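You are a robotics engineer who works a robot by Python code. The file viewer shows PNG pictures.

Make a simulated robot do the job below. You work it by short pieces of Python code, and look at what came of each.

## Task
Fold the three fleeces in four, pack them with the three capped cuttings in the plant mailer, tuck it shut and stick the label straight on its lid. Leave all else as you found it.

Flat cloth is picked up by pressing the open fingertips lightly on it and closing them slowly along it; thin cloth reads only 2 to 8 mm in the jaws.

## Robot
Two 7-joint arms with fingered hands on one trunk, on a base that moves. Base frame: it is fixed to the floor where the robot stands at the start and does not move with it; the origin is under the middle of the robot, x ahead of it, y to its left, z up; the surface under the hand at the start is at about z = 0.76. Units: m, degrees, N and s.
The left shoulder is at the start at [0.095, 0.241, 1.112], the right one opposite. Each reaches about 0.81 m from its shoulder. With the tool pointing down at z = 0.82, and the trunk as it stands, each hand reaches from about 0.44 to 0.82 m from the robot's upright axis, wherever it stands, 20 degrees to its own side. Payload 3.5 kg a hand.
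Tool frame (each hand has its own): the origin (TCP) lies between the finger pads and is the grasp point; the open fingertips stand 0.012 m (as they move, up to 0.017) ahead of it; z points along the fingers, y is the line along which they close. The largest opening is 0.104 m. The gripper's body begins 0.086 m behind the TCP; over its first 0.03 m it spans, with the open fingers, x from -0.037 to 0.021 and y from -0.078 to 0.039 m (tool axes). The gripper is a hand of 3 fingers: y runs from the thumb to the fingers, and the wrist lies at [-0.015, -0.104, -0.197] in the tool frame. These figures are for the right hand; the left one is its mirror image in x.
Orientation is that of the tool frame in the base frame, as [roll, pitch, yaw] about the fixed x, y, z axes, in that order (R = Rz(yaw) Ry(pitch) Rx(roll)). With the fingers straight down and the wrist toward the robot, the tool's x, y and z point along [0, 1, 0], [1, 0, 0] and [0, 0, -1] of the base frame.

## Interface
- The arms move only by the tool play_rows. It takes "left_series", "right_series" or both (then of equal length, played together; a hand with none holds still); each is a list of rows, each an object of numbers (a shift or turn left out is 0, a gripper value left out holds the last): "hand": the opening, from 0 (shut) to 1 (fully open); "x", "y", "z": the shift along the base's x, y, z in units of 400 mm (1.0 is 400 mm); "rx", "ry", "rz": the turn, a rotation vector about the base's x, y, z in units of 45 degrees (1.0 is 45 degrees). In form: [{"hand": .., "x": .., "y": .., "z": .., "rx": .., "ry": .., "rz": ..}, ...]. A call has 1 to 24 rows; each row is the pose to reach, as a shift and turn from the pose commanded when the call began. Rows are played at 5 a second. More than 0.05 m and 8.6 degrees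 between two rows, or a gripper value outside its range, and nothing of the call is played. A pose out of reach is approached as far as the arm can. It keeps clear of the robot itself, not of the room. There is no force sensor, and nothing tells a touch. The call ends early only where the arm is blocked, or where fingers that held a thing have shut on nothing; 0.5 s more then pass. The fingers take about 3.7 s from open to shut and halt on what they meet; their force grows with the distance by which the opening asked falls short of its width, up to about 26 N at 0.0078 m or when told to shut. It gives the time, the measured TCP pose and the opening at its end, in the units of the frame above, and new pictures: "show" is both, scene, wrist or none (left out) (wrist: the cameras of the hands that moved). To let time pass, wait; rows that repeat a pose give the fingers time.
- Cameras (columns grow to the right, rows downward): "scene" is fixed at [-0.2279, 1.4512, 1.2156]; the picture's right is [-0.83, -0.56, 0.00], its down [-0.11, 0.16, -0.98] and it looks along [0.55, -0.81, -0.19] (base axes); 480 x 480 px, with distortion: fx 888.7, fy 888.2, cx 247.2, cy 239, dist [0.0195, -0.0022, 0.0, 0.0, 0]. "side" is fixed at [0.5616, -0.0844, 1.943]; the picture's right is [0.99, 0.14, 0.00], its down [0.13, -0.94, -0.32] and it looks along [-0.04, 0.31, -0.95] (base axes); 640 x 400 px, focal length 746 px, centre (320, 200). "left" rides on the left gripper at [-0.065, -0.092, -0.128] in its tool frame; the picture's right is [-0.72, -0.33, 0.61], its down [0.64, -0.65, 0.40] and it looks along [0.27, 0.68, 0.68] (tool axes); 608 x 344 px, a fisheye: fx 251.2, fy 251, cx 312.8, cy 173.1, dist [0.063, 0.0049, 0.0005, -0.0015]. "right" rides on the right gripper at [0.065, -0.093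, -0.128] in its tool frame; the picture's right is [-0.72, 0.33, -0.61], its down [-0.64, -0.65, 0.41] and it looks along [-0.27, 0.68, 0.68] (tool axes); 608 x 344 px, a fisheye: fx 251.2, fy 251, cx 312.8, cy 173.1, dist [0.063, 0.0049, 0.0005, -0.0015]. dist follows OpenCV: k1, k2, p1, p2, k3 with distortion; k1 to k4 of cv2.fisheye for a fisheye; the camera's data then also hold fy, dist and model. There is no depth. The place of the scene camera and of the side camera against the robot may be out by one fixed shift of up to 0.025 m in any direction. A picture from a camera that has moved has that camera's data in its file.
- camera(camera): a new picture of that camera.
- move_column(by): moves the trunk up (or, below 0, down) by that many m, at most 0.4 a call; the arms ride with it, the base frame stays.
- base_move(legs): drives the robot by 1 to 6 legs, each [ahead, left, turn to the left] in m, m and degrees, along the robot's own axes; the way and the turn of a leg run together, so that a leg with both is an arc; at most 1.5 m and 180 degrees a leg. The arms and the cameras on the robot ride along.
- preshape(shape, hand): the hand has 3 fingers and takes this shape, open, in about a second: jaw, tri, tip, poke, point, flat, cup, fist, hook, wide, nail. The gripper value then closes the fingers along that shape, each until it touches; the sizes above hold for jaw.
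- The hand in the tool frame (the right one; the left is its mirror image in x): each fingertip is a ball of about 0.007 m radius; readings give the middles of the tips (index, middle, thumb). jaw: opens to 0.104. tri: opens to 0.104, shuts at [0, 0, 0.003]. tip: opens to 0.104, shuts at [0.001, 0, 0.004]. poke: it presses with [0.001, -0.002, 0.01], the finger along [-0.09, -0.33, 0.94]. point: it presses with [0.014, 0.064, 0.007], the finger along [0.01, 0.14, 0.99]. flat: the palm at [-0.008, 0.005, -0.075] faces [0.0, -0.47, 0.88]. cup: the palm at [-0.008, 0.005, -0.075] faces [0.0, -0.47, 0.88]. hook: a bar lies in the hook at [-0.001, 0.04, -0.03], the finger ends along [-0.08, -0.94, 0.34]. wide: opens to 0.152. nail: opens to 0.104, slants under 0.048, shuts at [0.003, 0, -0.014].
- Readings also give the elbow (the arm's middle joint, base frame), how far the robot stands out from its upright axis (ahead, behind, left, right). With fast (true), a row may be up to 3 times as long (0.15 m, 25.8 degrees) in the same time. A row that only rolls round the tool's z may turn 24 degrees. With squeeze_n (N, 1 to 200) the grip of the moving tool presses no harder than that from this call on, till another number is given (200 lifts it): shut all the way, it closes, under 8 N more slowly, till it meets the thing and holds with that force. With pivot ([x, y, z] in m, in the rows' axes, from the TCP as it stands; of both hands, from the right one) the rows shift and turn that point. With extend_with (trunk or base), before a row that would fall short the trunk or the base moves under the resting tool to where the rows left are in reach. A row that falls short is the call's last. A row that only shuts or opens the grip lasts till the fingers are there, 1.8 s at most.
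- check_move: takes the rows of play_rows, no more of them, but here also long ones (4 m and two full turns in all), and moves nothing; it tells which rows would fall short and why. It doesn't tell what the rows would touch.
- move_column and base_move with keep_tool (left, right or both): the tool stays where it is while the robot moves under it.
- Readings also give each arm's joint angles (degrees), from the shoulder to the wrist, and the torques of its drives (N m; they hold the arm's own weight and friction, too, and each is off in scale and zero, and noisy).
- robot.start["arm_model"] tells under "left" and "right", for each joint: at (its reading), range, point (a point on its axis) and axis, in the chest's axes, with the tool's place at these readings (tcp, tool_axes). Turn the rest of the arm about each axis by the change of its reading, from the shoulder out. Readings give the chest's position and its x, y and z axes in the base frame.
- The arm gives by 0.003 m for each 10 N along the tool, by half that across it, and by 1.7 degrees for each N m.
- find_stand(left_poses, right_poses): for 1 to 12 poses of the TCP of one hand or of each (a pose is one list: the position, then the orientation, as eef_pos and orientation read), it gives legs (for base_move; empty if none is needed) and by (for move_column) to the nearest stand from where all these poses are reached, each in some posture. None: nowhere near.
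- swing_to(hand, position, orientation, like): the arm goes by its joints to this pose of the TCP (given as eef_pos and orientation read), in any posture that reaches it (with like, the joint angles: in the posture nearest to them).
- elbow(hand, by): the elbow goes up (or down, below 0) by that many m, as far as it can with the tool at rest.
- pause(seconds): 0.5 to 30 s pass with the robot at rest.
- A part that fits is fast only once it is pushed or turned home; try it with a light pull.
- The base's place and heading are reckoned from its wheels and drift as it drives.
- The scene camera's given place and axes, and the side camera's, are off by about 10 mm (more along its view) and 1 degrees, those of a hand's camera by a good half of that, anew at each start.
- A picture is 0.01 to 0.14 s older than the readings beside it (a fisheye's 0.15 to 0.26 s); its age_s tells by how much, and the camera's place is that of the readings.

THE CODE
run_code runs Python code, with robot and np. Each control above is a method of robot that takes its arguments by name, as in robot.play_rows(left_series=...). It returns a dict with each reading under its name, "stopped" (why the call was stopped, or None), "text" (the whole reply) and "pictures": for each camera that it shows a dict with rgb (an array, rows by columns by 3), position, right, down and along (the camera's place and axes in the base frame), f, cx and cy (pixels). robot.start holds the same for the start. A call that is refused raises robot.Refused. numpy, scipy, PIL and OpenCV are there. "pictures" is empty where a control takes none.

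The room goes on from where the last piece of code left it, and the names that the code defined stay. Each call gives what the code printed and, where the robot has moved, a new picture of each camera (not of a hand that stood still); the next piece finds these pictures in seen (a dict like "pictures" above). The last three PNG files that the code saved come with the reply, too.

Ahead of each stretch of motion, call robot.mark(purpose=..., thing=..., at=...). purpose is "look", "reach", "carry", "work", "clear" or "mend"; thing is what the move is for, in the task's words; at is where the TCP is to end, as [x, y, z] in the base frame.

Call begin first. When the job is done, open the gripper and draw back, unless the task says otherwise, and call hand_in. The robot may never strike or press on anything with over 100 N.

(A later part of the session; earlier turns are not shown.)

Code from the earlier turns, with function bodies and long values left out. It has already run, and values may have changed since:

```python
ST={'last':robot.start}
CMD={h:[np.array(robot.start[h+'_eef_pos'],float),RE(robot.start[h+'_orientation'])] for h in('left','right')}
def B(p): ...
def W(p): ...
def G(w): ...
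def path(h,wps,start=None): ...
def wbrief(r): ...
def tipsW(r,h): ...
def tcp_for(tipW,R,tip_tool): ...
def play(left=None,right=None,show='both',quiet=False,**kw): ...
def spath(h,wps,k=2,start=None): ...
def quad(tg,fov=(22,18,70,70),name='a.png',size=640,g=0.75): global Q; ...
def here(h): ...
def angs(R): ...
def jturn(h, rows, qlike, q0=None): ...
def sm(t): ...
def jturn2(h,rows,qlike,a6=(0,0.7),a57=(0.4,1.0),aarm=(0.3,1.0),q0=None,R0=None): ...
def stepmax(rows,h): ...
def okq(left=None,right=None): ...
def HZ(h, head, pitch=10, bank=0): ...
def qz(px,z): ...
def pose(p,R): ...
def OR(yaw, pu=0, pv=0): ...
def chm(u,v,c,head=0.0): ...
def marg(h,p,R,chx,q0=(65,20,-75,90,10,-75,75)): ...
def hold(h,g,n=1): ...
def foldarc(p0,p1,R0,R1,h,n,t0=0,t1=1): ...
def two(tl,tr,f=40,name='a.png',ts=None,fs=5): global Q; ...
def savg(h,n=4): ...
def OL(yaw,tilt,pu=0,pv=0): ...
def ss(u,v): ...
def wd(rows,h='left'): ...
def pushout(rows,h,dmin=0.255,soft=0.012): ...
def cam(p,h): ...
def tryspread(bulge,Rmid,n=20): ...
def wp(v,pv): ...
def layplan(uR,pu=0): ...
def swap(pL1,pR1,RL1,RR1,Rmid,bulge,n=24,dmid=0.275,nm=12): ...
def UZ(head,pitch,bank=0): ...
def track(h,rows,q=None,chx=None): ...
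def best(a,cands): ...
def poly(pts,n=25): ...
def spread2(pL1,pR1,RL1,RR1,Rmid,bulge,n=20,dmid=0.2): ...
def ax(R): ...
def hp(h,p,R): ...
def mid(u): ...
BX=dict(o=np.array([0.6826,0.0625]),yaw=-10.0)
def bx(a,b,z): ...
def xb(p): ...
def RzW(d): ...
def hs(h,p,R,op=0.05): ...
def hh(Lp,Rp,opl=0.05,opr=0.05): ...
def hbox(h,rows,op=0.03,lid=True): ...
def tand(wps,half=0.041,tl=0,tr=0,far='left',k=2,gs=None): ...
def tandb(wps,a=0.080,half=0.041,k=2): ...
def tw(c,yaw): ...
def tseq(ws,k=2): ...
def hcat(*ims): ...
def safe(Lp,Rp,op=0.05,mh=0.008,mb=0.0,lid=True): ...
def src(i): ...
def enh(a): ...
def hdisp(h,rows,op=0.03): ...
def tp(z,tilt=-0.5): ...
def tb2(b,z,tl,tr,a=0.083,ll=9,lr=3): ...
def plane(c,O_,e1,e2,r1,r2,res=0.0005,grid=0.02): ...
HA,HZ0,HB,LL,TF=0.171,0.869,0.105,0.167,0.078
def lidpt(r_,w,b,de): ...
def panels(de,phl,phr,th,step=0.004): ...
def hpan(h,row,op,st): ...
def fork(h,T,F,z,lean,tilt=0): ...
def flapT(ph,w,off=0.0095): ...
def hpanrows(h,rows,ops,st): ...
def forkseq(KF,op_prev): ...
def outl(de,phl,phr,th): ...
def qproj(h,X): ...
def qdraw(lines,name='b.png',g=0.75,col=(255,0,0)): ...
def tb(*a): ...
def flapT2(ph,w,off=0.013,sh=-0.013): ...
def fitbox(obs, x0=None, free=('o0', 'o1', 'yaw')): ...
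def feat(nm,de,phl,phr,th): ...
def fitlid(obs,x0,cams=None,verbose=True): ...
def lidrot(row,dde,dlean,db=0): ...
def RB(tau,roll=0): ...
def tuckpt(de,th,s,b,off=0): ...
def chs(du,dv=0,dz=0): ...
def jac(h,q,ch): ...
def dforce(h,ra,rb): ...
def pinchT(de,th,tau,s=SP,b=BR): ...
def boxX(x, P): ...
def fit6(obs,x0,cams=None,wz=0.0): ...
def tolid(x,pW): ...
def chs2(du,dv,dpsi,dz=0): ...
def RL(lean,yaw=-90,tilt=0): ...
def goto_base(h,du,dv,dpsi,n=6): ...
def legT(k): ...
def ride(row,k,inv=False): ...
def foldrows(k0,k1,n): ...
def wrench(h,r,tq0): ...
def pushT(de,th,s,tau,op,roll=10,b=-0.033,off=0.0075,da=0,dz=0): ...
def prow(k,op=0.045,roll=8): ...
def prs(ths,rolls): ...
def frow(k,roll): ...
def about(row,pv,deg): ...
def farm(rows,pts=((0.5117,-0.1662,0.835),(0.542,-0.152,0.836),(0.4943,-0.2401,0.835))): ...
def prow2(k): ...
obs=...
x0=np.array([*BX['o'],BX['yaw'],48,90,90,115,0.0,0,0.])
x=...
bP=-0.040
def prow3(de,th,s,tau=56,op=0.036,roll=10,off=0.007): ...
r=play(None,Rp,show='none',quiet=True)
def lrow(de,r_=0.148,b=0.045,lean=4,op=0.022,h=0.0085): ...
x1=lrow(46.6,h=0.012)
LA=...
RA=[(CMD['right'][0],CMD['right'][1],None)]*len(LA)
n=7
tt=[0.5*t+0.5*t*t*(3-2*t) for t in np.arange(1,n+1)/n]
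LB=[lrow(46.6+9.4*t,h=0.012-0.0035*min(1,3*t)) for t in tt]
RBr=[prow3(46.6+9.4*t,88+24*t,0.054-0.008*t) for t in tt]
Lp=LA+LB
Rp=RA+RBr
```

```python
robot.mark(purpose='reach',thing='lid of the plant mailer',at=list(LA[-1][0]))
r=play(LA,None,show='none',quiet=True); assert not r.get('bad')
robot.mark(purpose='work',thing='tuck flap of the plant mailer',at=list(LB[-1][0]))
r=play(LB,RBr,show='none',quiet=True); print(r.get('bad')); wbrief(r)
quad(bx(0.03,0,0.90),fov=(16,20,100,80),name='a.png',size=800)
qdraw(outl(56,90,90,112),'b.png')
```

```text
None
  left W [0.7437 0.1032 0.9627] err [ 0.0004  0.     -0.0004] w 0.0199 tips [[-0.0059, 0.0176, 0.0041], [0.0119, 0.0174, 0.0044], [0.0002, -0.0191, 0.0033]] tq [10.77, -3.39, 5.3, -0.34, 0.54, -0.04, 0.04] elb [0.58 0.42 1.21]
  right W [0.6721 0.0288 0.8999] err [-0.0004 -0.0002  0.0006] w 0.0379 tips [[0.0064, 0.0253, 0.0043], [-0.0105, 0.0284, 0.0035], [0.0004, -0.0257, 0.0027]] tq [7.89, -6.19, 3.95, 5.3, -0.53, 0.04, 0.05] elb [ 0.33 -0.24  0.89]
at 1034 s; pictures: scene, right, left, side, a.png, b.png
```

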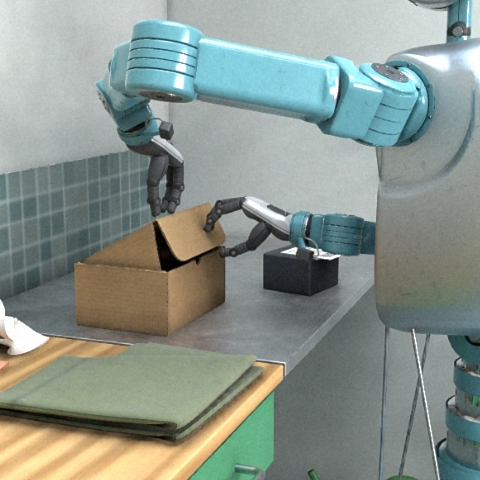

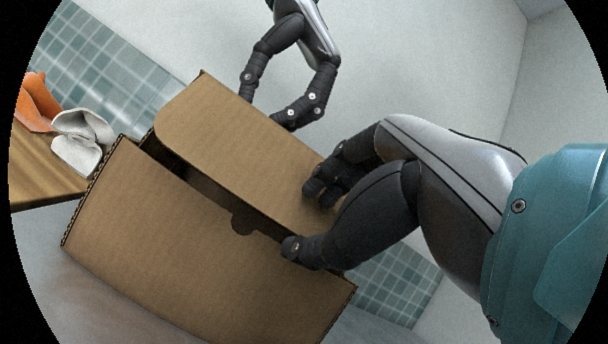

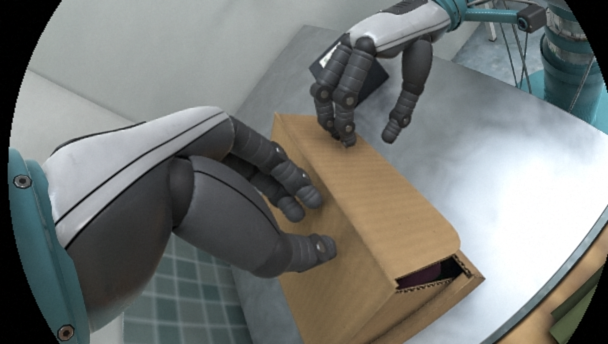

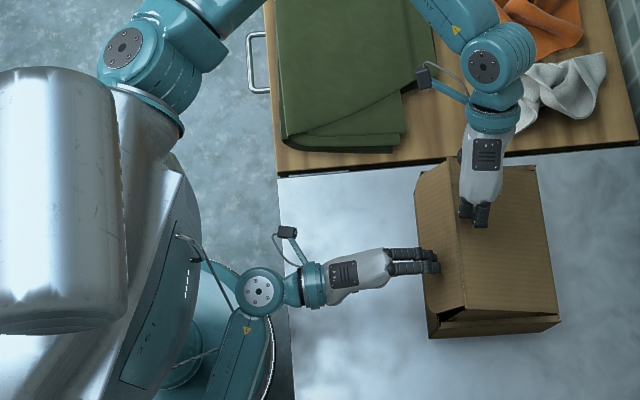

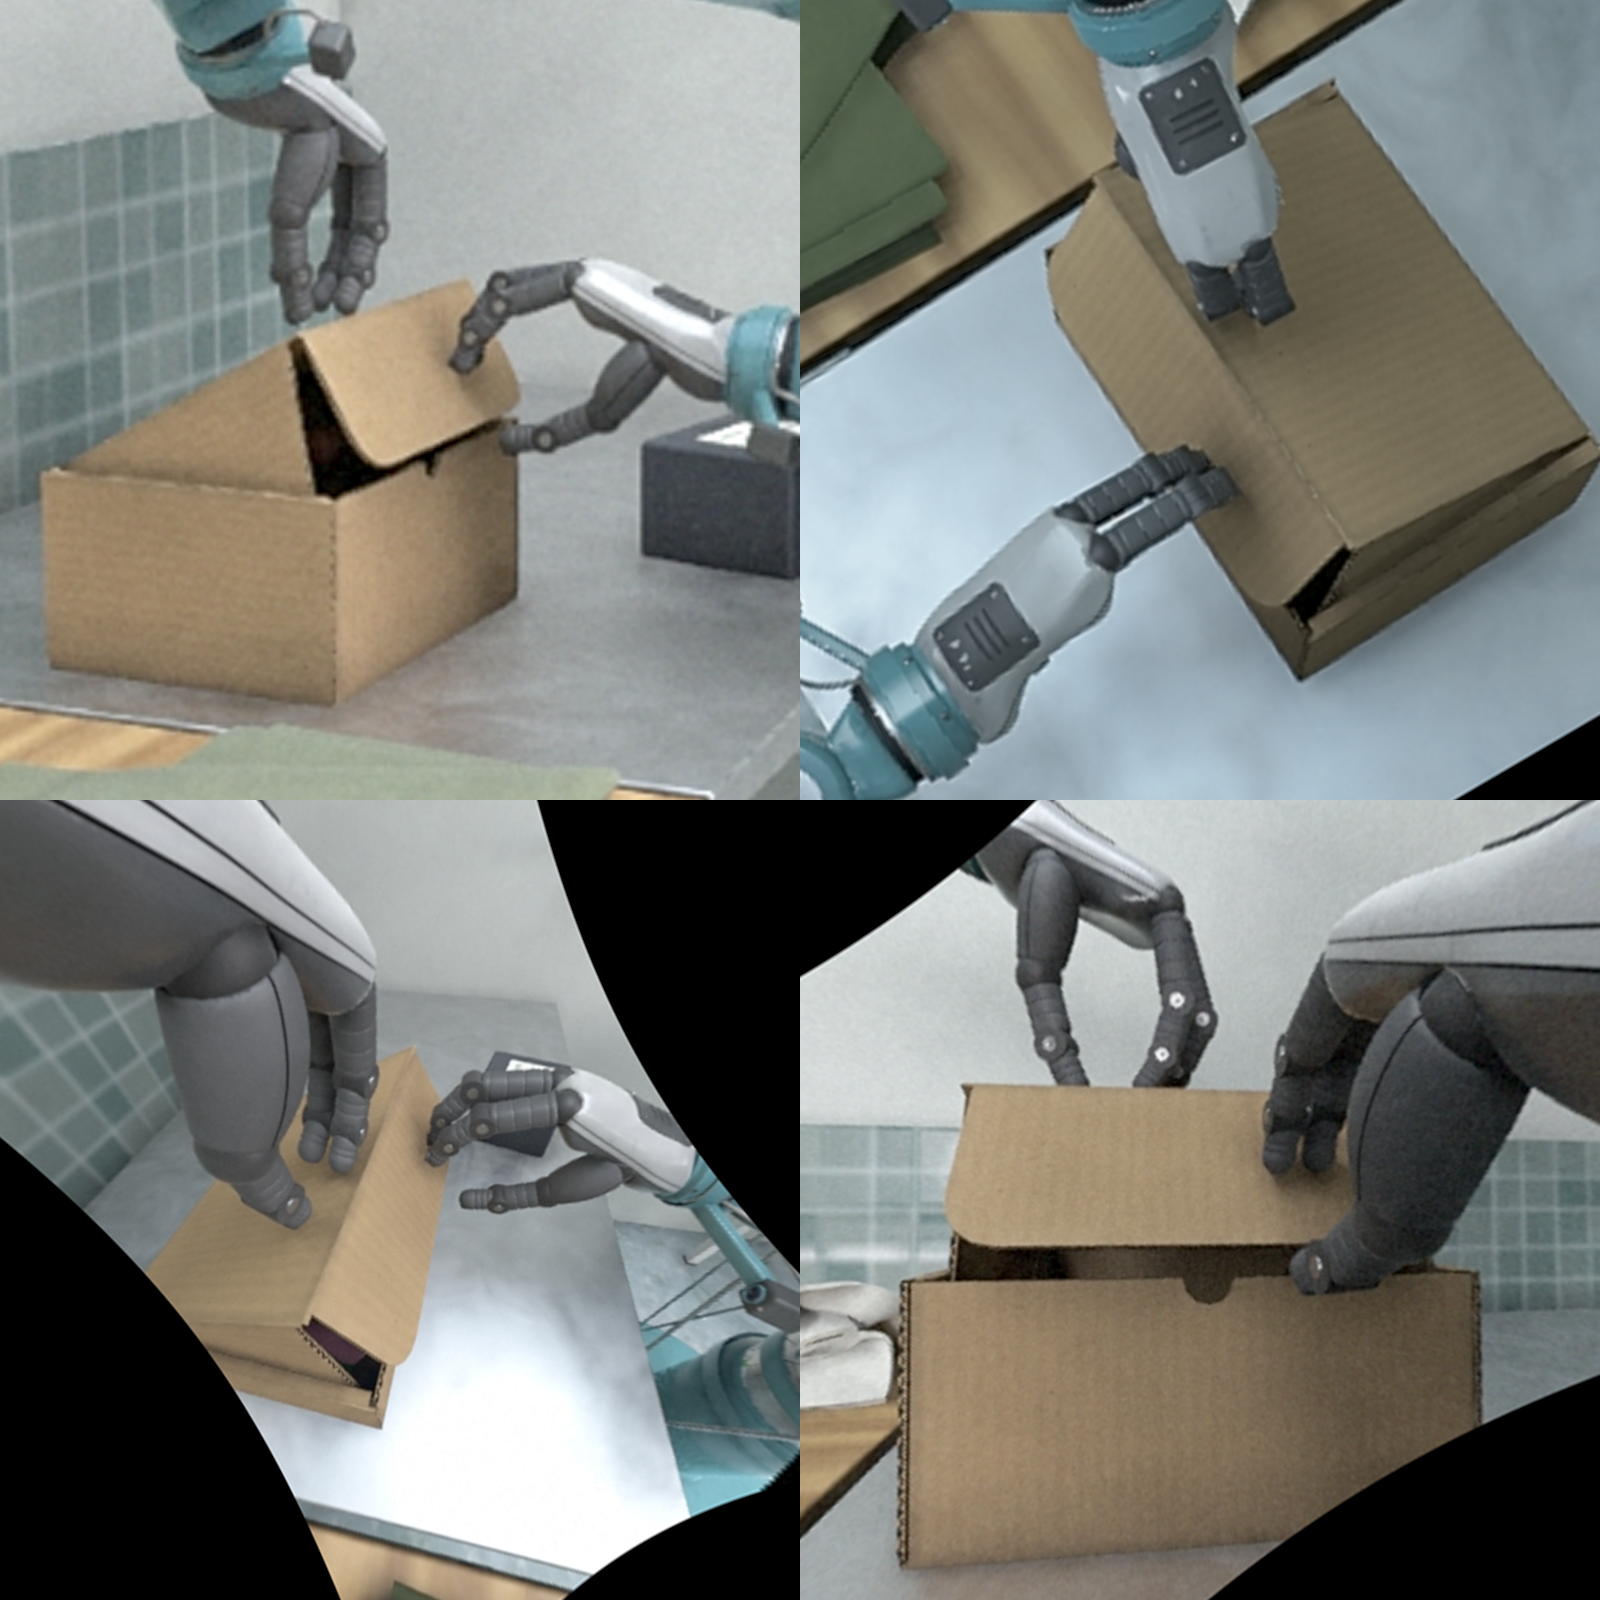

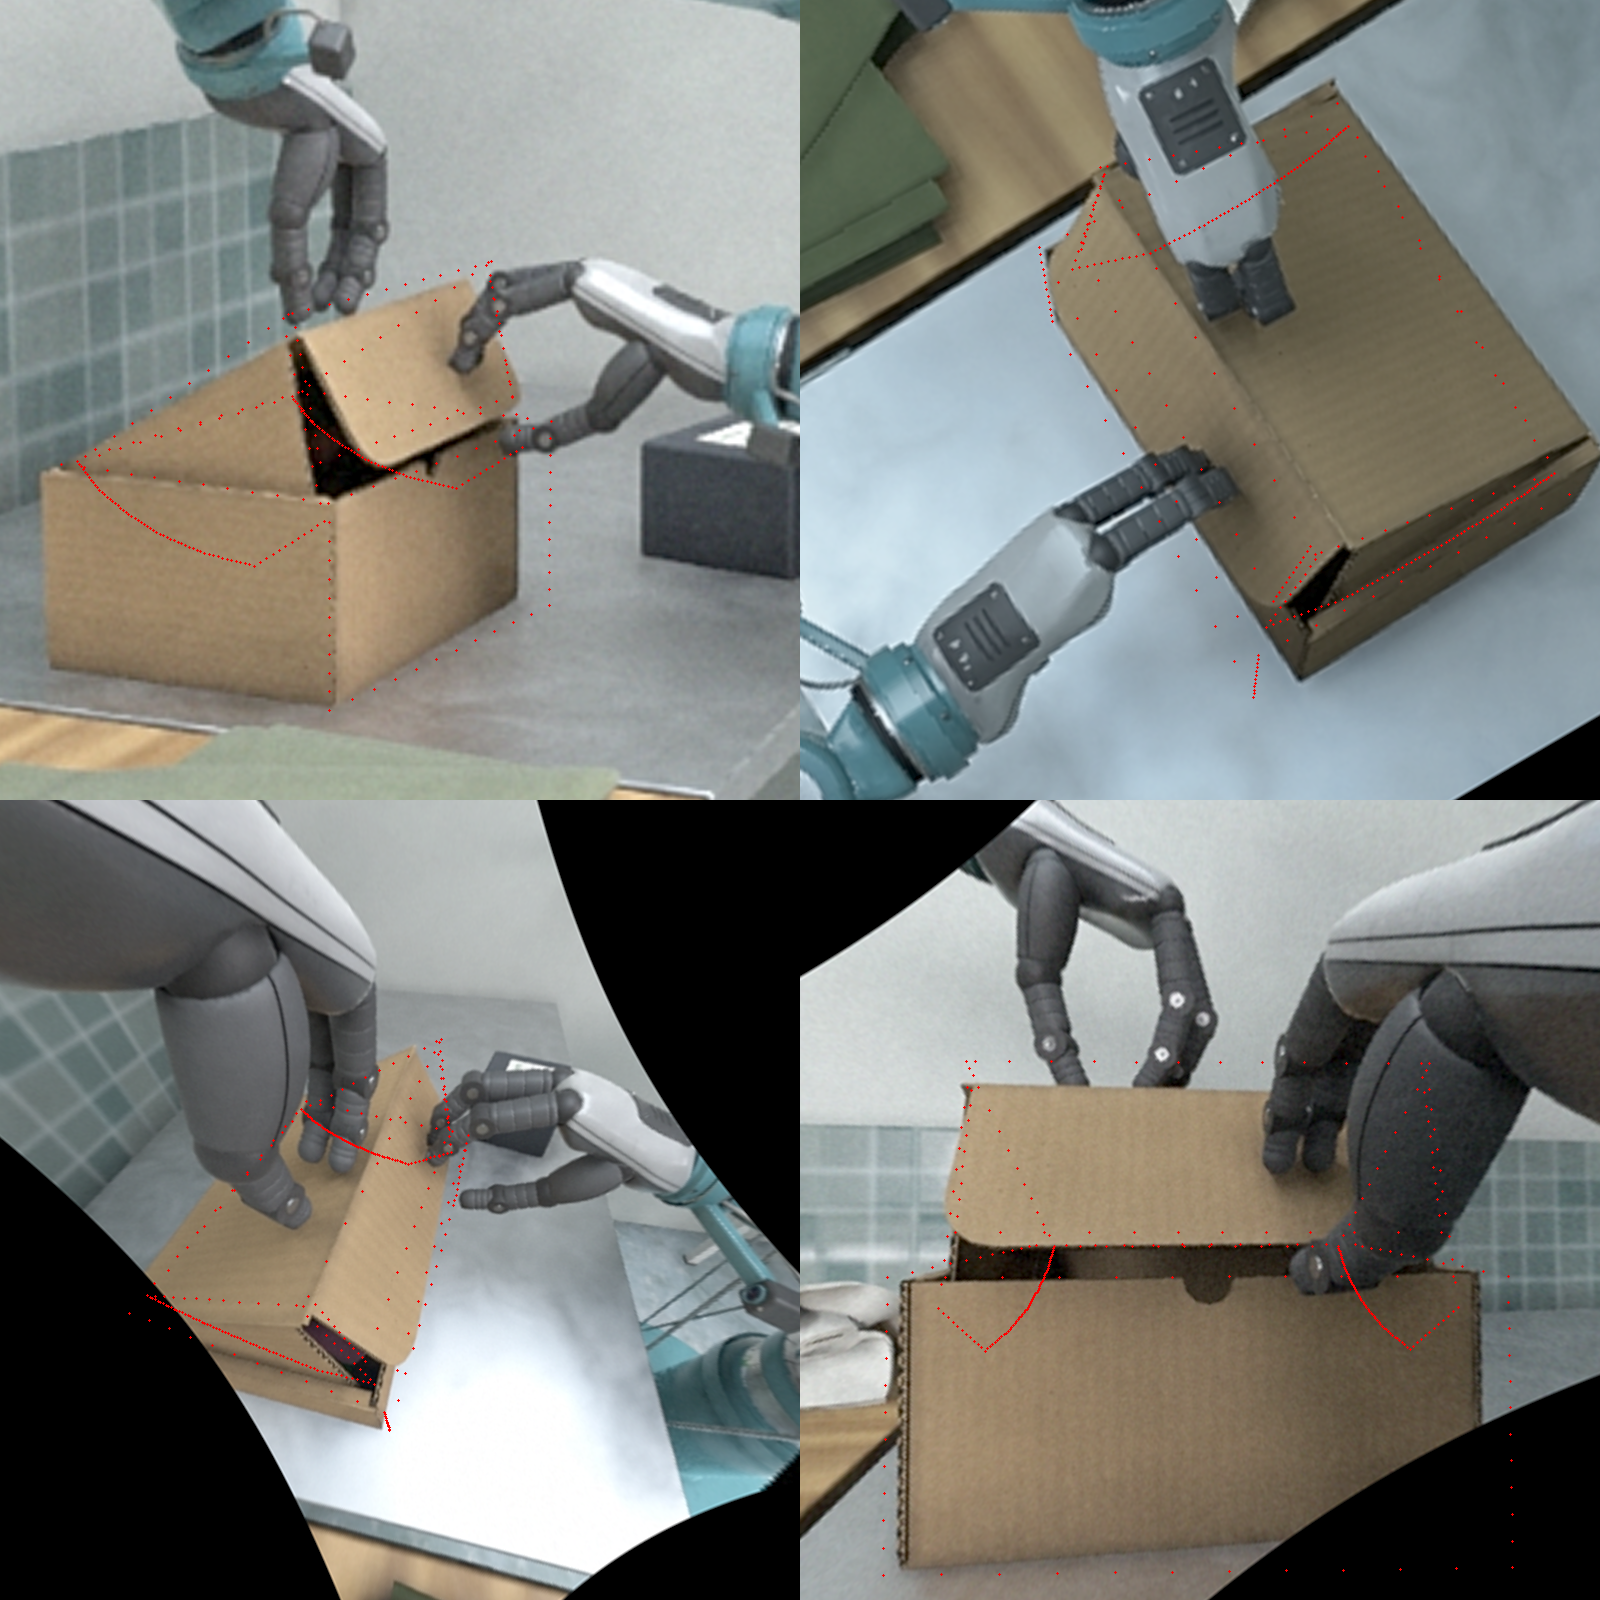

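```python
obs=[('FLt',(335,498)),('FLb',(335,705)),('FRb',(518,596)),('BLt',(42,470)),('BLb',(50,666)),('CL',(292,340)),('CR',(468,279)),('E',(420,455)),('E',(490,424)),
('FRb',(1301,680)),('BLt',(1333,80)),('CL',(1092,176)),('CR',(1354,549)),('FLt',(1045,253)),('E',(1080,355)),('E',(1135,440)),('E',(1240,590)),
('CL',(302,1322)),('CR',(415,1046)),('FLb',(383,1428)),('FLt',(378,1408)),('E',(425,1290)),('E',(440,1215)),
('FLt',(902,1281)),('FRt',(1478,1272)),('FLb',(901,1568)),('CL',(962,1084)),('E',(1020,1246)),('E',(1280,1245))]
x0=np.array([0.692,0.066,-2,59,90,90,90,0.0,0,0.])
for cs in(('scene','side'),('left','right'),None): x=fit6(obs,x0,cs,wz=3)
for h in('right','left'):
    for t in tipsW(ST['last'],h): print(h,tolid(x,t))
XF=x.copy()
```

```text
('scene', 'side') o [0.6931 0.0601] yaw -1.8 de 61.4 ph 90 90 th 86.3 z 0.0002 roll -0.0 pitch 0.1 rms 1.63 corner z [np.float64(0.0), np.float64(0.0), np.float64(-0.0), np.float64(-0.0)]
('left', 'right') o [0.6942 0.0634] yaw -3.1 de 60.2 ph 90 90 th 89.9 z -0.0005 roll -0.1 pitch 0.0 rms 1.55 corner z [np.float64(-0.001), np.float64(-0.0), np.float64(-0.001), np.float64(-0.0)]
None o [0.6933 0.0616] yaw -2.5 de 61.0 ph 90 90 th 88.4 z -0.0001 roll -0.1 pitch 0.1 rms 2.19 corner z [np.float64(-0.0), np.float64(0.0), np.float64(-0.0), np.float64(-0.0)]
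right {'box': array([-0.0026, -0.0284,  0.9192]), 'r': np.float64(0.1762), 'w': np.float64(0.0402), 's': np.float64(0.0404), 'off': np.float64(0.0081)}
right {'box': array([-0.0007, -0.0454,  0.9206]), 'r': np.float64(0.1752), 'w': np.float64(0.038), 's': np.float64(0.0382), 'off': np.float64(0.0071)}
right {'box': array([-0.0319, -0.032 ,  0.8771]), 'r': np.float64(0.1814), 'w': np.float64(0.0912), 's': np.float64(0.0915), 'off': np.float64(0.0119)}
left {'box': array([0.0412, 0.0264, 0.9584]), 'r': np.float64(0.1569), 'w': np.float64(-0.0153), 's': np.float64(-0.0156), 'off': np.float64(-0.0097)}
left {'box': array([0.0589, 0.025 , 0.9593]), 'r': np.float64(0.1418), 'w': np.float64(-0.0247), 's': np.float64(-0.0254), 'off': np.float64(-0.0245)}
left {'box': array([0.0505, 0.0624, 0.9596]), 'r': np.float64(0.1493), 'w': np.float64(-0.0209), 's': np.float64(-0.0214), 'off': np.float64(-0.0171)}
at 1034 s; pictures: none, as the robot has not moved
```

```python
BX['o']=np.array([0.6937,0.0618]); BX['yaw']=-2.5
bP=-0.037
x1=lrow(56,0.092,-0.008)
LA=spath('left',[dict(p=np.array(W(x1[0]))+[0,0,0.004],R=x1[1],n=4),dict(p=W(x1[0]),R=x1[1],n=1)],1)
R0r=[(CMD['right'][0],CMD['right'][1],None)]*3
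RA=[prow3(*k,roll=ro) for k,ro in(((59,83,0.040),10),((57,74,0.043),11),((56,67,0.05),12),((56,66,0.058),12))]
n=8; tt=[0.5*t+0.5*t*t*(3-2*t) for t in np.arange(1,n+1)/n]
RBr=[prow3(56,66+46*t,0.058-0.011*t,roll=12) for t in tt]
Rp=R0r+RA+RBr; Lp=LA+[LA[-1]]*(len(Rp)-len(LA))
print(okq(Lp,Rp),stepmax(Lp,'left'),stepmax(Rp,'right'),hh(Lp,Rp,0.025,0.036).min(),hpanrows('left',LA,0.022,(61,90,90,88)),hpan('left',LA[-1],0.022,(56,90,90,88)),hbox('right',Rp,0.036,False),farm(Rp).min())
```

```text
(True, '') (1.3, np.float64(0.02)) (5.2, np.float64(0.01)) 0.044 [0.007 0.008 0.009 0.009 0.006] {'lid': (-0.002, 0), 'tuck': (0.044, 5), 'dl': (0.07, 12), 'dr': (0.049, 5)} [0.023 0.023 0.023 0.027 0.035 0.043 0.048 0.044 0.039 0.033 0.027 0.02
 0.014 0.01  0.007] 0.13
at 1034 s; pictures: scene, side
```

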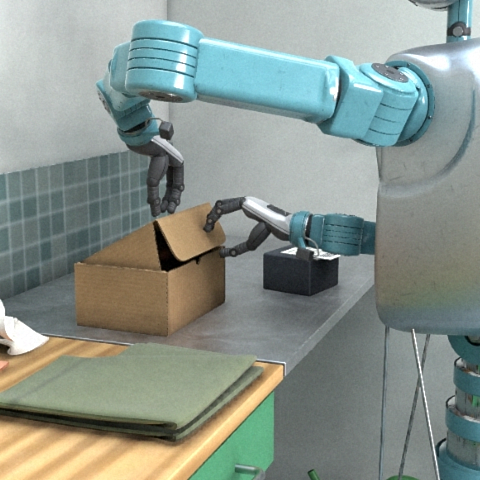

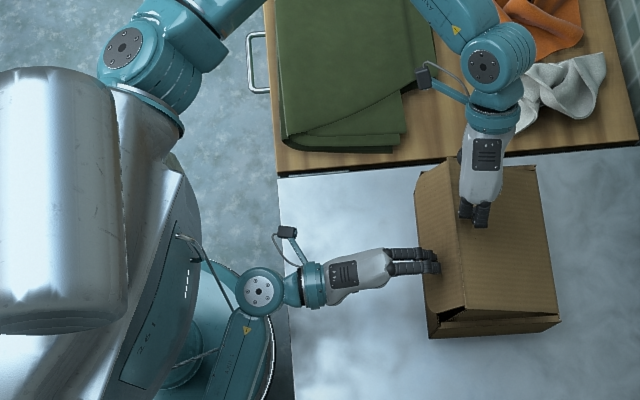

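```python
robot.mark(purpose='mend',thing='lid of the plant mailer',at=list(LA[-1][0]))
r=play(LA+[LA[-1]]*2,R0r+RA,show='none',quiet=True); print(r.get('bad')); wbrief(r)
quad(bx(0.04,0,0.90),fov=(16,20,100,80),name='a.png',size=800)
qdraw(outl(56,90,90,66),'b.png')
```

```text
None
  left W [0.798  0.0485 0.9313] err [ 0.0007 -0.0006 -0.0005] w 0.021 tips [[-0.0059, 0.0176, 0.0041], [0.0119, 0.0174, 0.0044], [0.0002, -0.0191, 0.0033]] tq [12.74, -1.78, 5.0, -0.04, 0.44, -0.01, 0.12] elb [0.63 0.36 1.2 ]
  right W [0.653  0.0282 0.9186] err [-0.0003 -0.      0.0005] w 0.0366 tips [[0.0064, 0.0253, 0.0043], [-0.0109, 0.0265, 0.0045], [0.0004, -0.0257, 0.0027]] tq [6.54, -4.98, 3.79, 4.99, -0.71, 0.05, 0.03] elb [ 0.32 -0.27  0.89]
at 1036 s; pictures: scene, right, left, side, a.png, b.png
```

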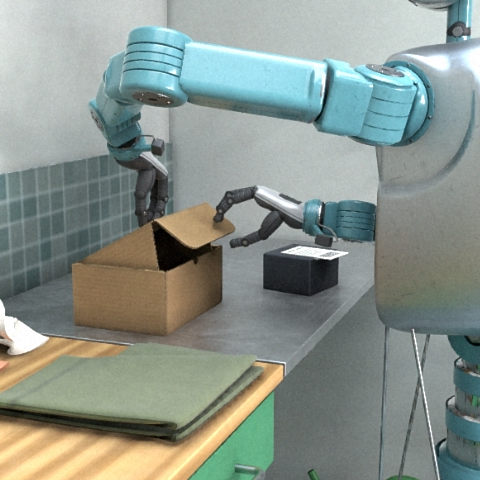

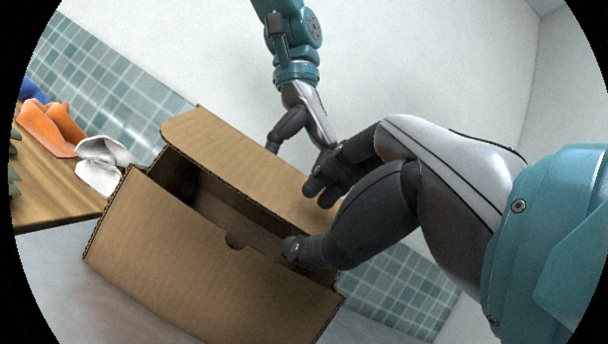

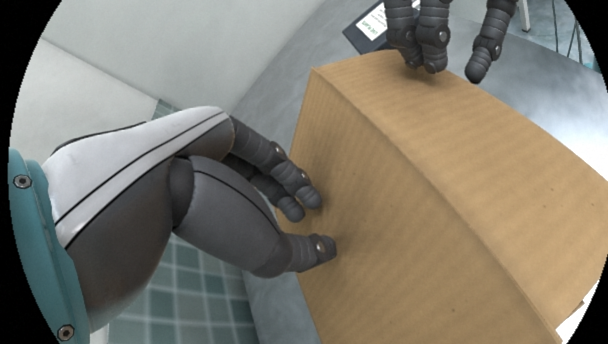

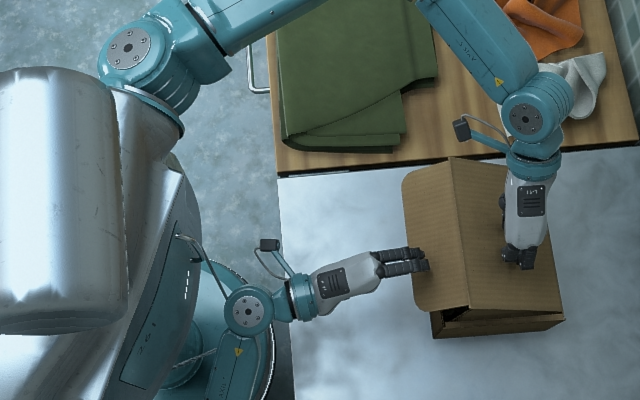

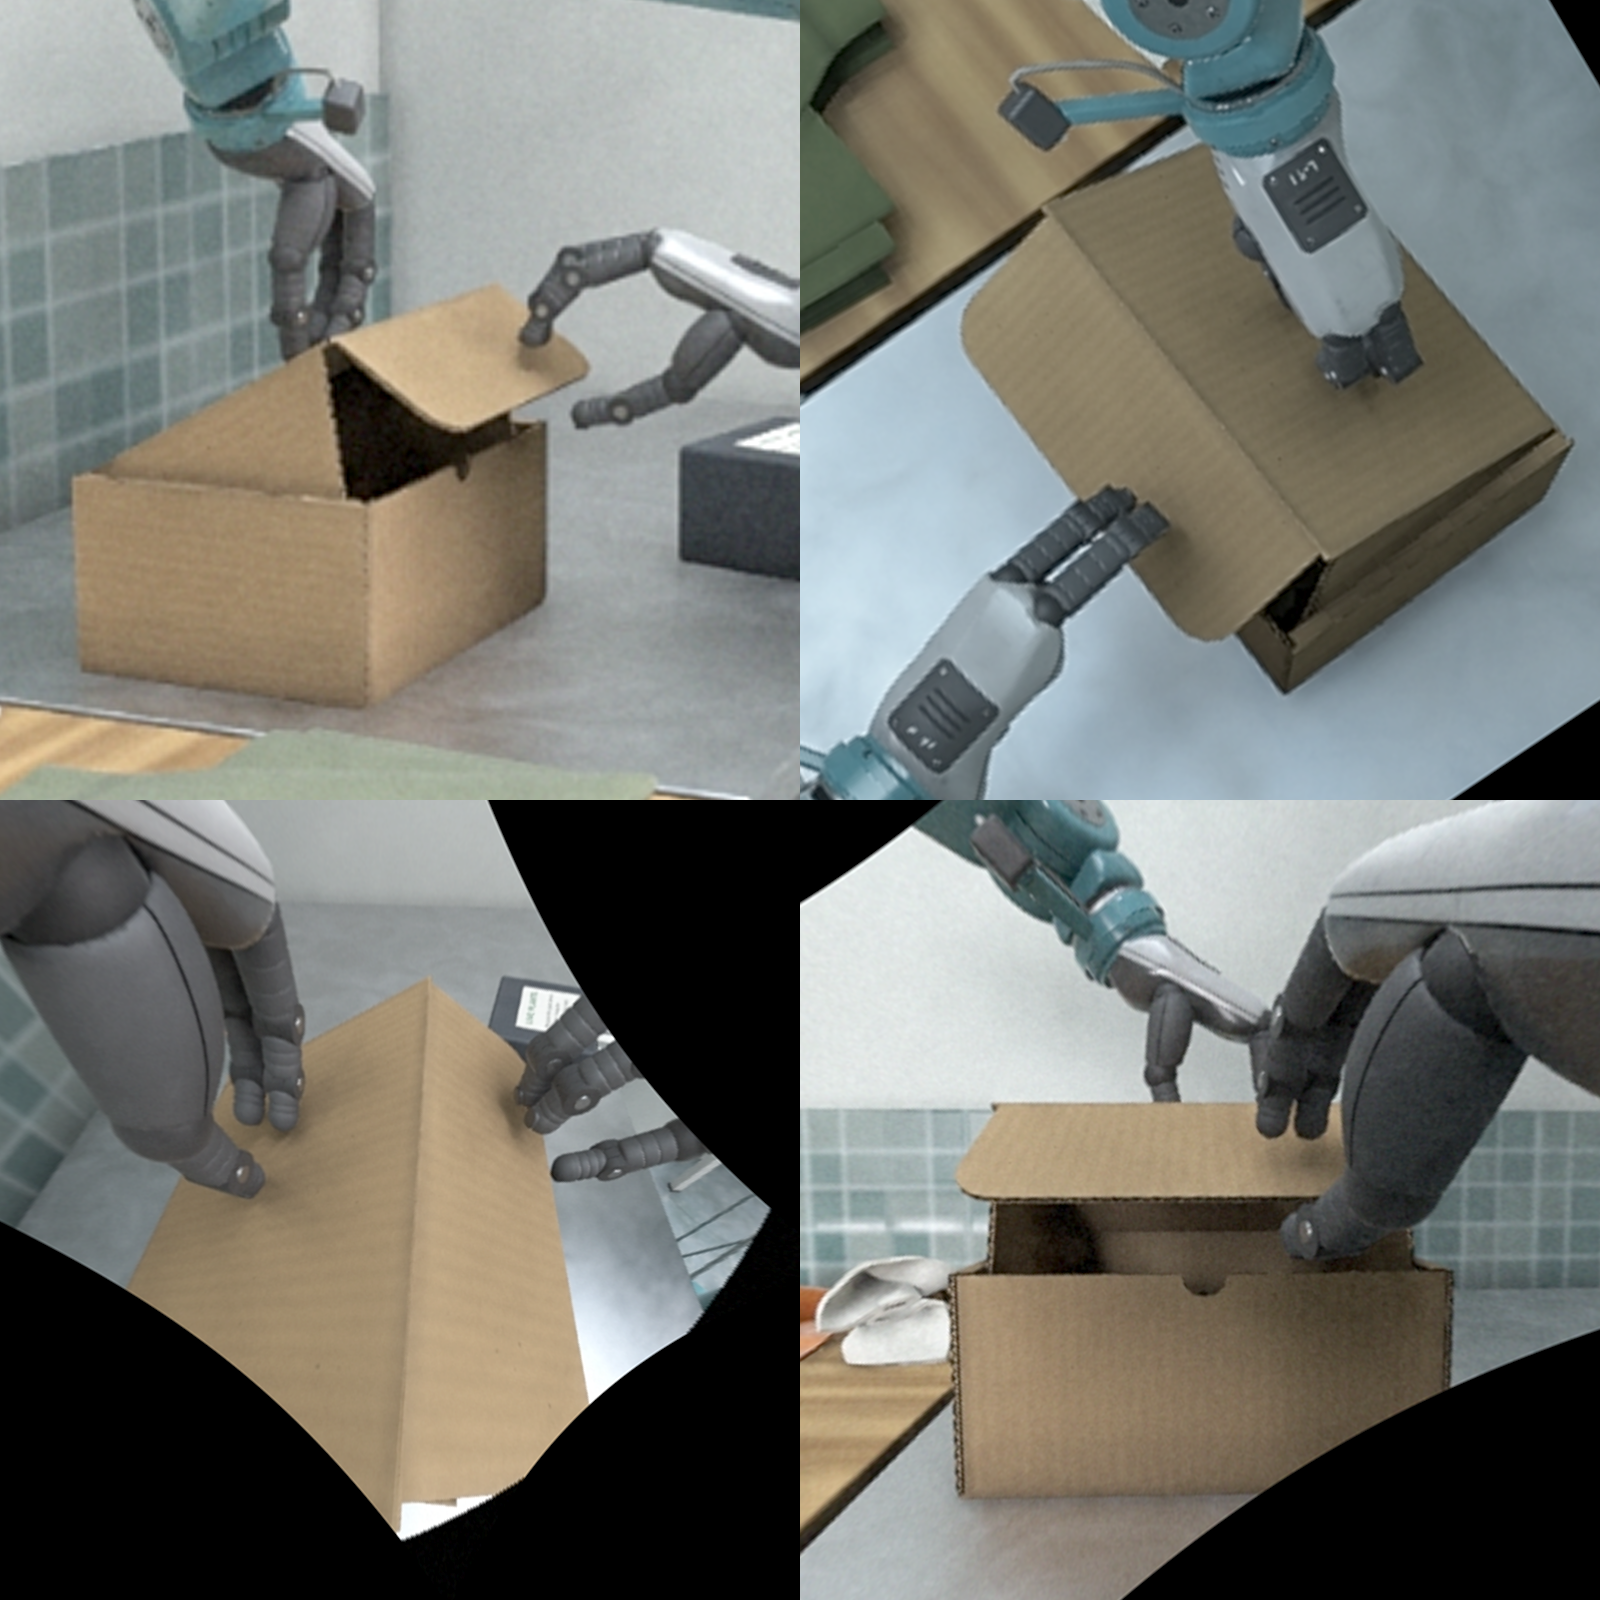

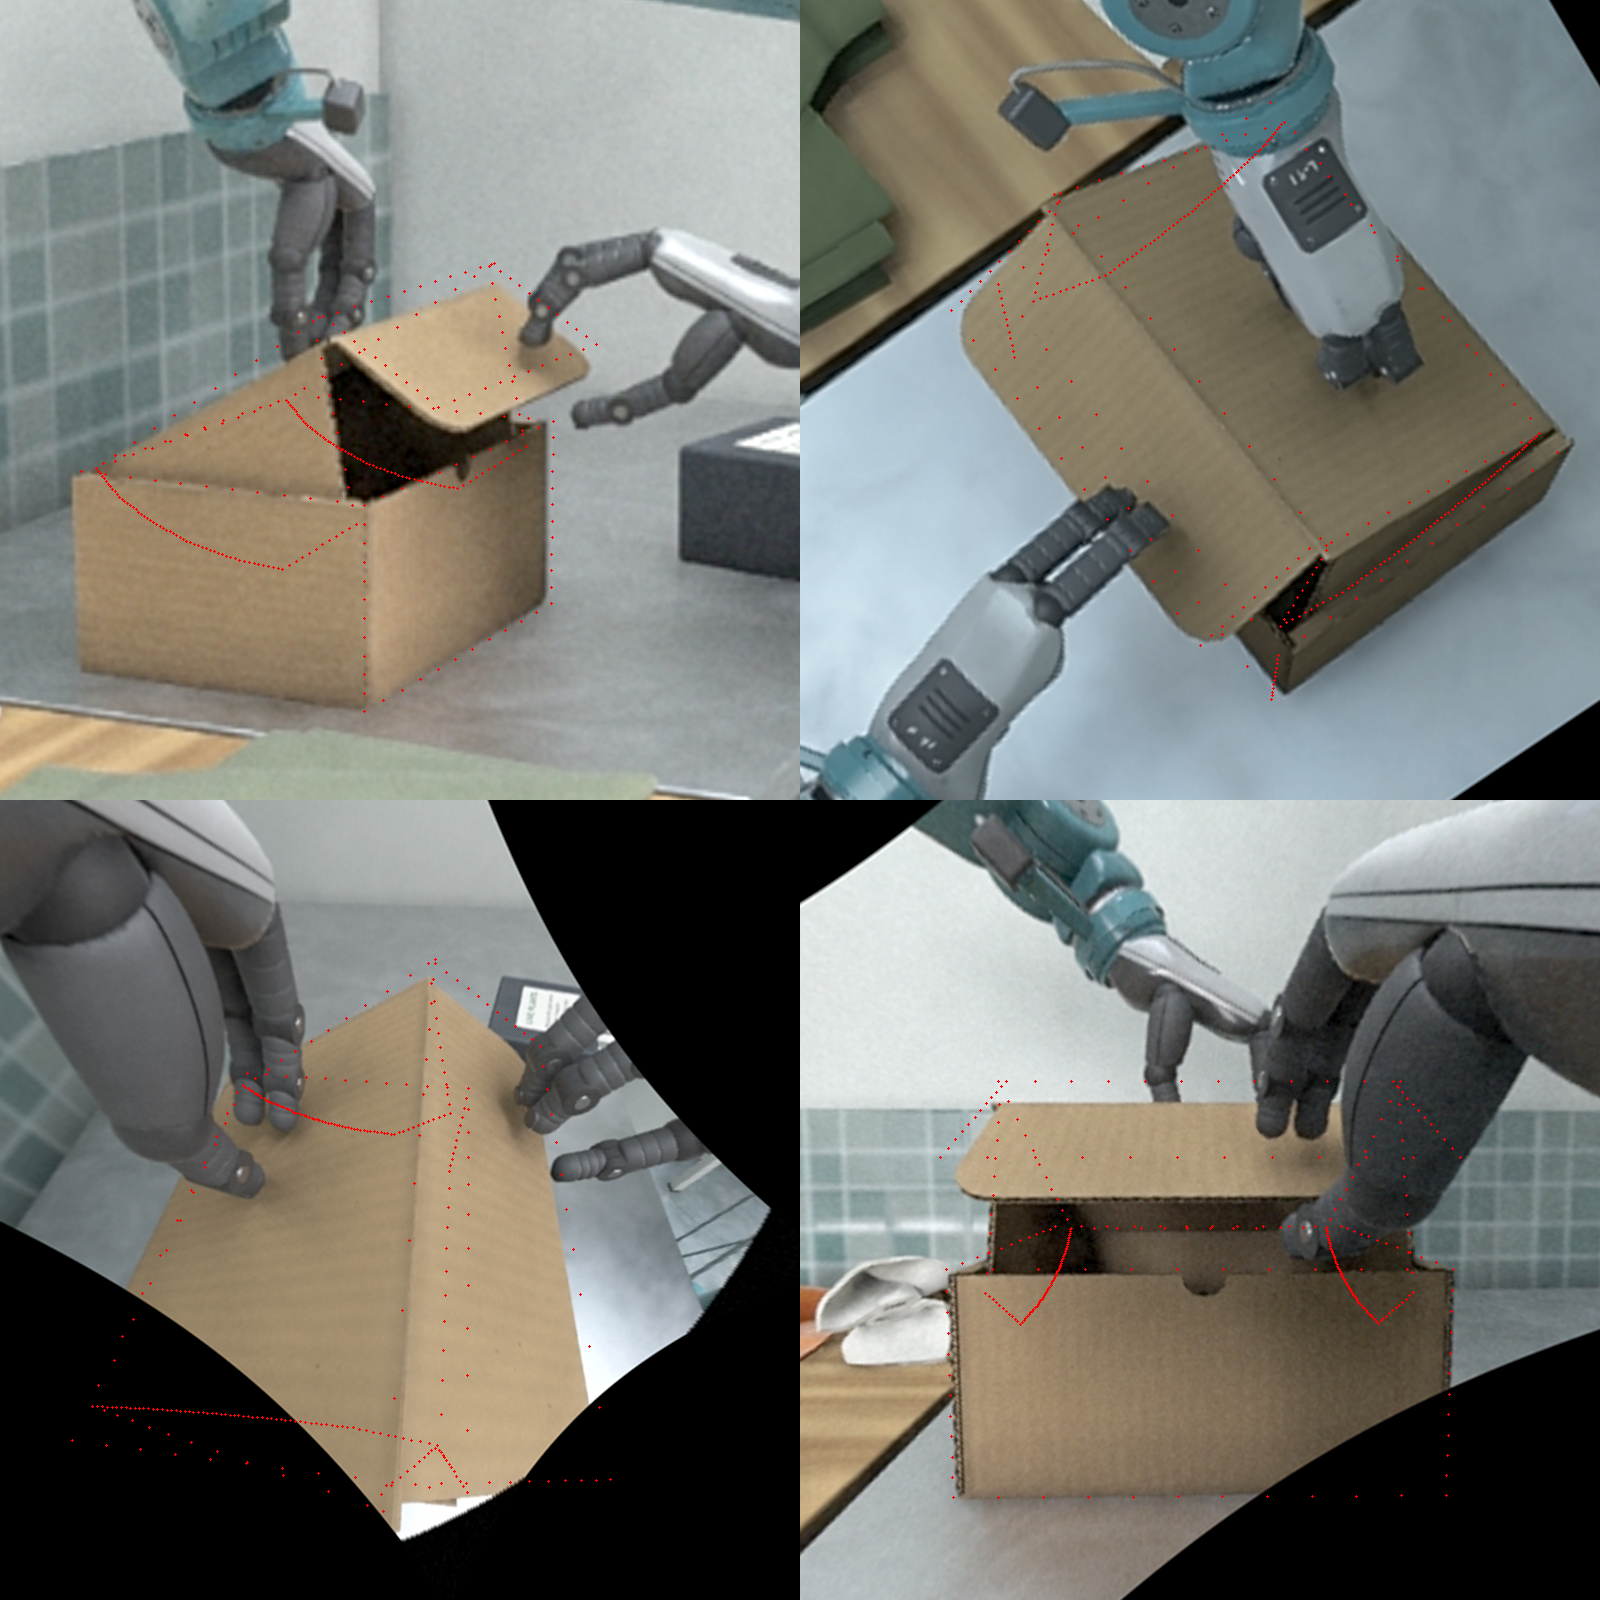

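```python
obs=[('FLt',(368,503)),('FLb',(367,708)),('FRt',(547,423)),('FRb',(546,598)),('BLt',(73,476)),('BLb',(81,671)),('CL',(325,345)),('CR',(497,285)),('E',(480,425)),('E',(560,390)),
('FRb',(1286,693)),('BRt',(1574,444)),('CL',(1040,209)),('CR',(1327,560)),('E',(985,385)),('E',(1050,466)),('E',(1170,613)),
('CR',(428,977)),('CL',(400,1535)),('E',(560,1250)),('E',(585,1390)),
('FLt',(951,1275)),('FRt',(1451,1270)),('FLb',(957,1497)),('CL',(992,1105)),('E',(1020,1198)),('E',(1280,1198))]
x0=np.array([0.696,0.062,-1.5,61,90,90,70,0.0,0,0.])
for cs in(('scene','side'),('left','right'),None): x=fit6(obs,x0,cs,wz=3)
for h in('right','left'):
    for t in tipsW(ST['last'],h): print(h,tolid(x,t))
BX['o']=x[:2]+np.array([0.0005,0]); BX['yaw']=x[2]; DE,TH=x[3],x[6]
def throw(a,z,tau,op,roll=16,b=-0.034):
    R_=RB(tau,roll); return dict(p=tcp_for(bx(a,b,z),R_,np.array([0,-0.008-op/2,0.003])),R=R_)
print(tuckpt(DE,TH,TF,0),tuckpt(55.5,63,0.068,0,-0.0085))
```

```text
('scene', 'side') o [0.6973 0.0588] yaw -1.0 de 61.5 ph 90 90 th 62.4 z -0.0001 roll -0.1 pitch 0.1 rms 1.72 corner z [np.float64(-0.0), np.float64(-0.0), np.float64(-0.001), np.float64(-0.0)]
('left', 'right') o [0.698  0.0603] yaw -0.6 de 60.4 ph 90 90 th 64.6 z -0.0004 roll -0.1 pitch 0.0 rms 2.23 corner z [np.float64(-0.001), np.float64(-0.0), np.float64(-0.001), np.float64(-0.0)]
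None o [0.697  0.0597] yaw -1.1 de 61.1 ph 90 90 th 63.6 z -0.0003 roll -0.1 pitch 0.1 rms 2.29 corner z [np.float64(-0.001), np.float64(-0.0), np.float64(-0.001), np.float64(-0.0)]
right {'box': array([-0.0268, -0.026 ,  0.9381]), 'r': np.float64(0.2065), 'w': np.float64(0.0352), 's': np.float64(0.0491), 'off': np.float64(0.0198)}
right {'box': array([-0.0234, -0.043 ,  0.937 ]), 'r': np.float64(0.203), 'w': np.float64(0.0345), 's': np.float64(0.0469), 'off': np.float64(0.017)}
right {'box': array([-0.0558, -0.0315,  0.8961]), 'r': np.float64(0.2116), 'w': np.float64(0.086), 's': np.float64(0.0969), 'off': np.float64(0.0017)}
left {'box': array([ 0.0951, -0.0271,  0.9272]), 'r': np.float64(0.0946), 'w': np.float64(-0.0142), 's': np.float64(-0.0449), 'off': np.float64(-0.0585)}
left {'box': array([ 0.1128, -0.0272,  0.9282]), 'r': np.float64(0.0796), 'w': np.float64(-0.0237), 's': np.float64(-0.0601), 'off': np.float64(-0.0678)}
left {'box': array([0.1019, 0.0095, 0.9284]), 'r': np.float64(0.0892), 'w': np.float64(-0.0186), 's': np.float64(-0.0512), 'off': np.float64(-0.0614)}
[-0.0393  0.      0.9054] [-0.0223  0.      0.9237]
at 1036 s; pictures: none, as the robot has not moved
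```

```python
bP=-0.036
RA=spath('right',[dict(**throw(-0.046,0.891,64,0.04,14),n=2,g0=G(0.036),g1=G(0.04)),dict(**throw(-0.026,0.893,72,0.044),n=2,g0=G(0.04),g1=G(0.044)),dict(**throw(-0.024,0.928,72,0.044),n=3)],0)
x2=prow3(57.4,62,0.062,70,0.038,16)
RC=path('right',[dict(p=W(x2[0]),R=x2[1],n=3,g0=G(0.044),g1=G(0.038))],start=RA[-1])
n=9; tt=[0.35*t+0.65*t*t*(3-2*t) for t in np.arange(1,n+1)/n]
RD=[prow3(57.4,62+51*t,0.062-0.019*t,70-15*min(1,1.2*t),0.036,16-4*t) for t in tt]; RD=[(p,R_,G(0.036)) for p,R_,_ in RD]
Rp=RA+RC+RD
print(okq(None,Rp),stepmax(Rp,'right'),hh([CMD['left']]*len(Rp),Rp,0.025,0.04).min(),hbox('right',Rp,0.038,False),farm(Rp).min(),min(t[3][2] for t in track('right',Rp)))
print([hpan('right',x_,0.042,(DE,90,90,TH))['tuck'] for x_ in RA[:5]])
assert okq(None,Rp)[0]
robot.mark(purpose='mend',thing='lid of the plant mailer',at=list(RA[-1][0]))
r=play(None,RA,show='none',quiet=True); print(r.get('bad')); wbrief(r)
quad(bx(0.04,0,0.90),fov=(16,20,100,80),name='a.png',size=700)
qdraw(outl(57.4,90,90,57),'a.png')
```

```text
(True, '') (4.3, np.float64(0.021)) 0.052 [0.047 0.042 0.034 0.027 0.036 0.046 0.056 0.047 0.04  0.04  0.038 0.035
 0.031 0.027 0.022 0.017 0.014 0.01  0.007] 0.112 0.8756315465988928
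[(0.007, 1), (0.007, 1), (0.004, 2), (0.005, 1), (-0.002, 2)]
None
  left W [0.7978 0.0486 0.9318] err [ 0.0005 -0.0006 -0.    ] w 0.0207 tips [[-0.0059, 0.0176, 0.0041], [0.0119, 0.0174, 0.0044], [0.0002, -0.0191, 0.0033]] tq [12.32, -1.86, 4.86, -0.17, 0.41, 0.04, 0.06] elb [0.63 0.36 1.2 ]
  right W [0.6786 0.0255 0.9574] err [-0.0008  0.     -0.    ] w 0.0446 tips [[0.0058, 0.0288, 0.0038], [-0.0108, 0.0291, 0.0037], [-0.0003, -0.0313, 0.0028]] tq [8.79, -4.42, 4.46, 4.92, -0.49, -0.12, 0.0] elb [ 0.34 -0.29  0.9 ]
at 1038 s; pictures: scene, right, side, a.png
```

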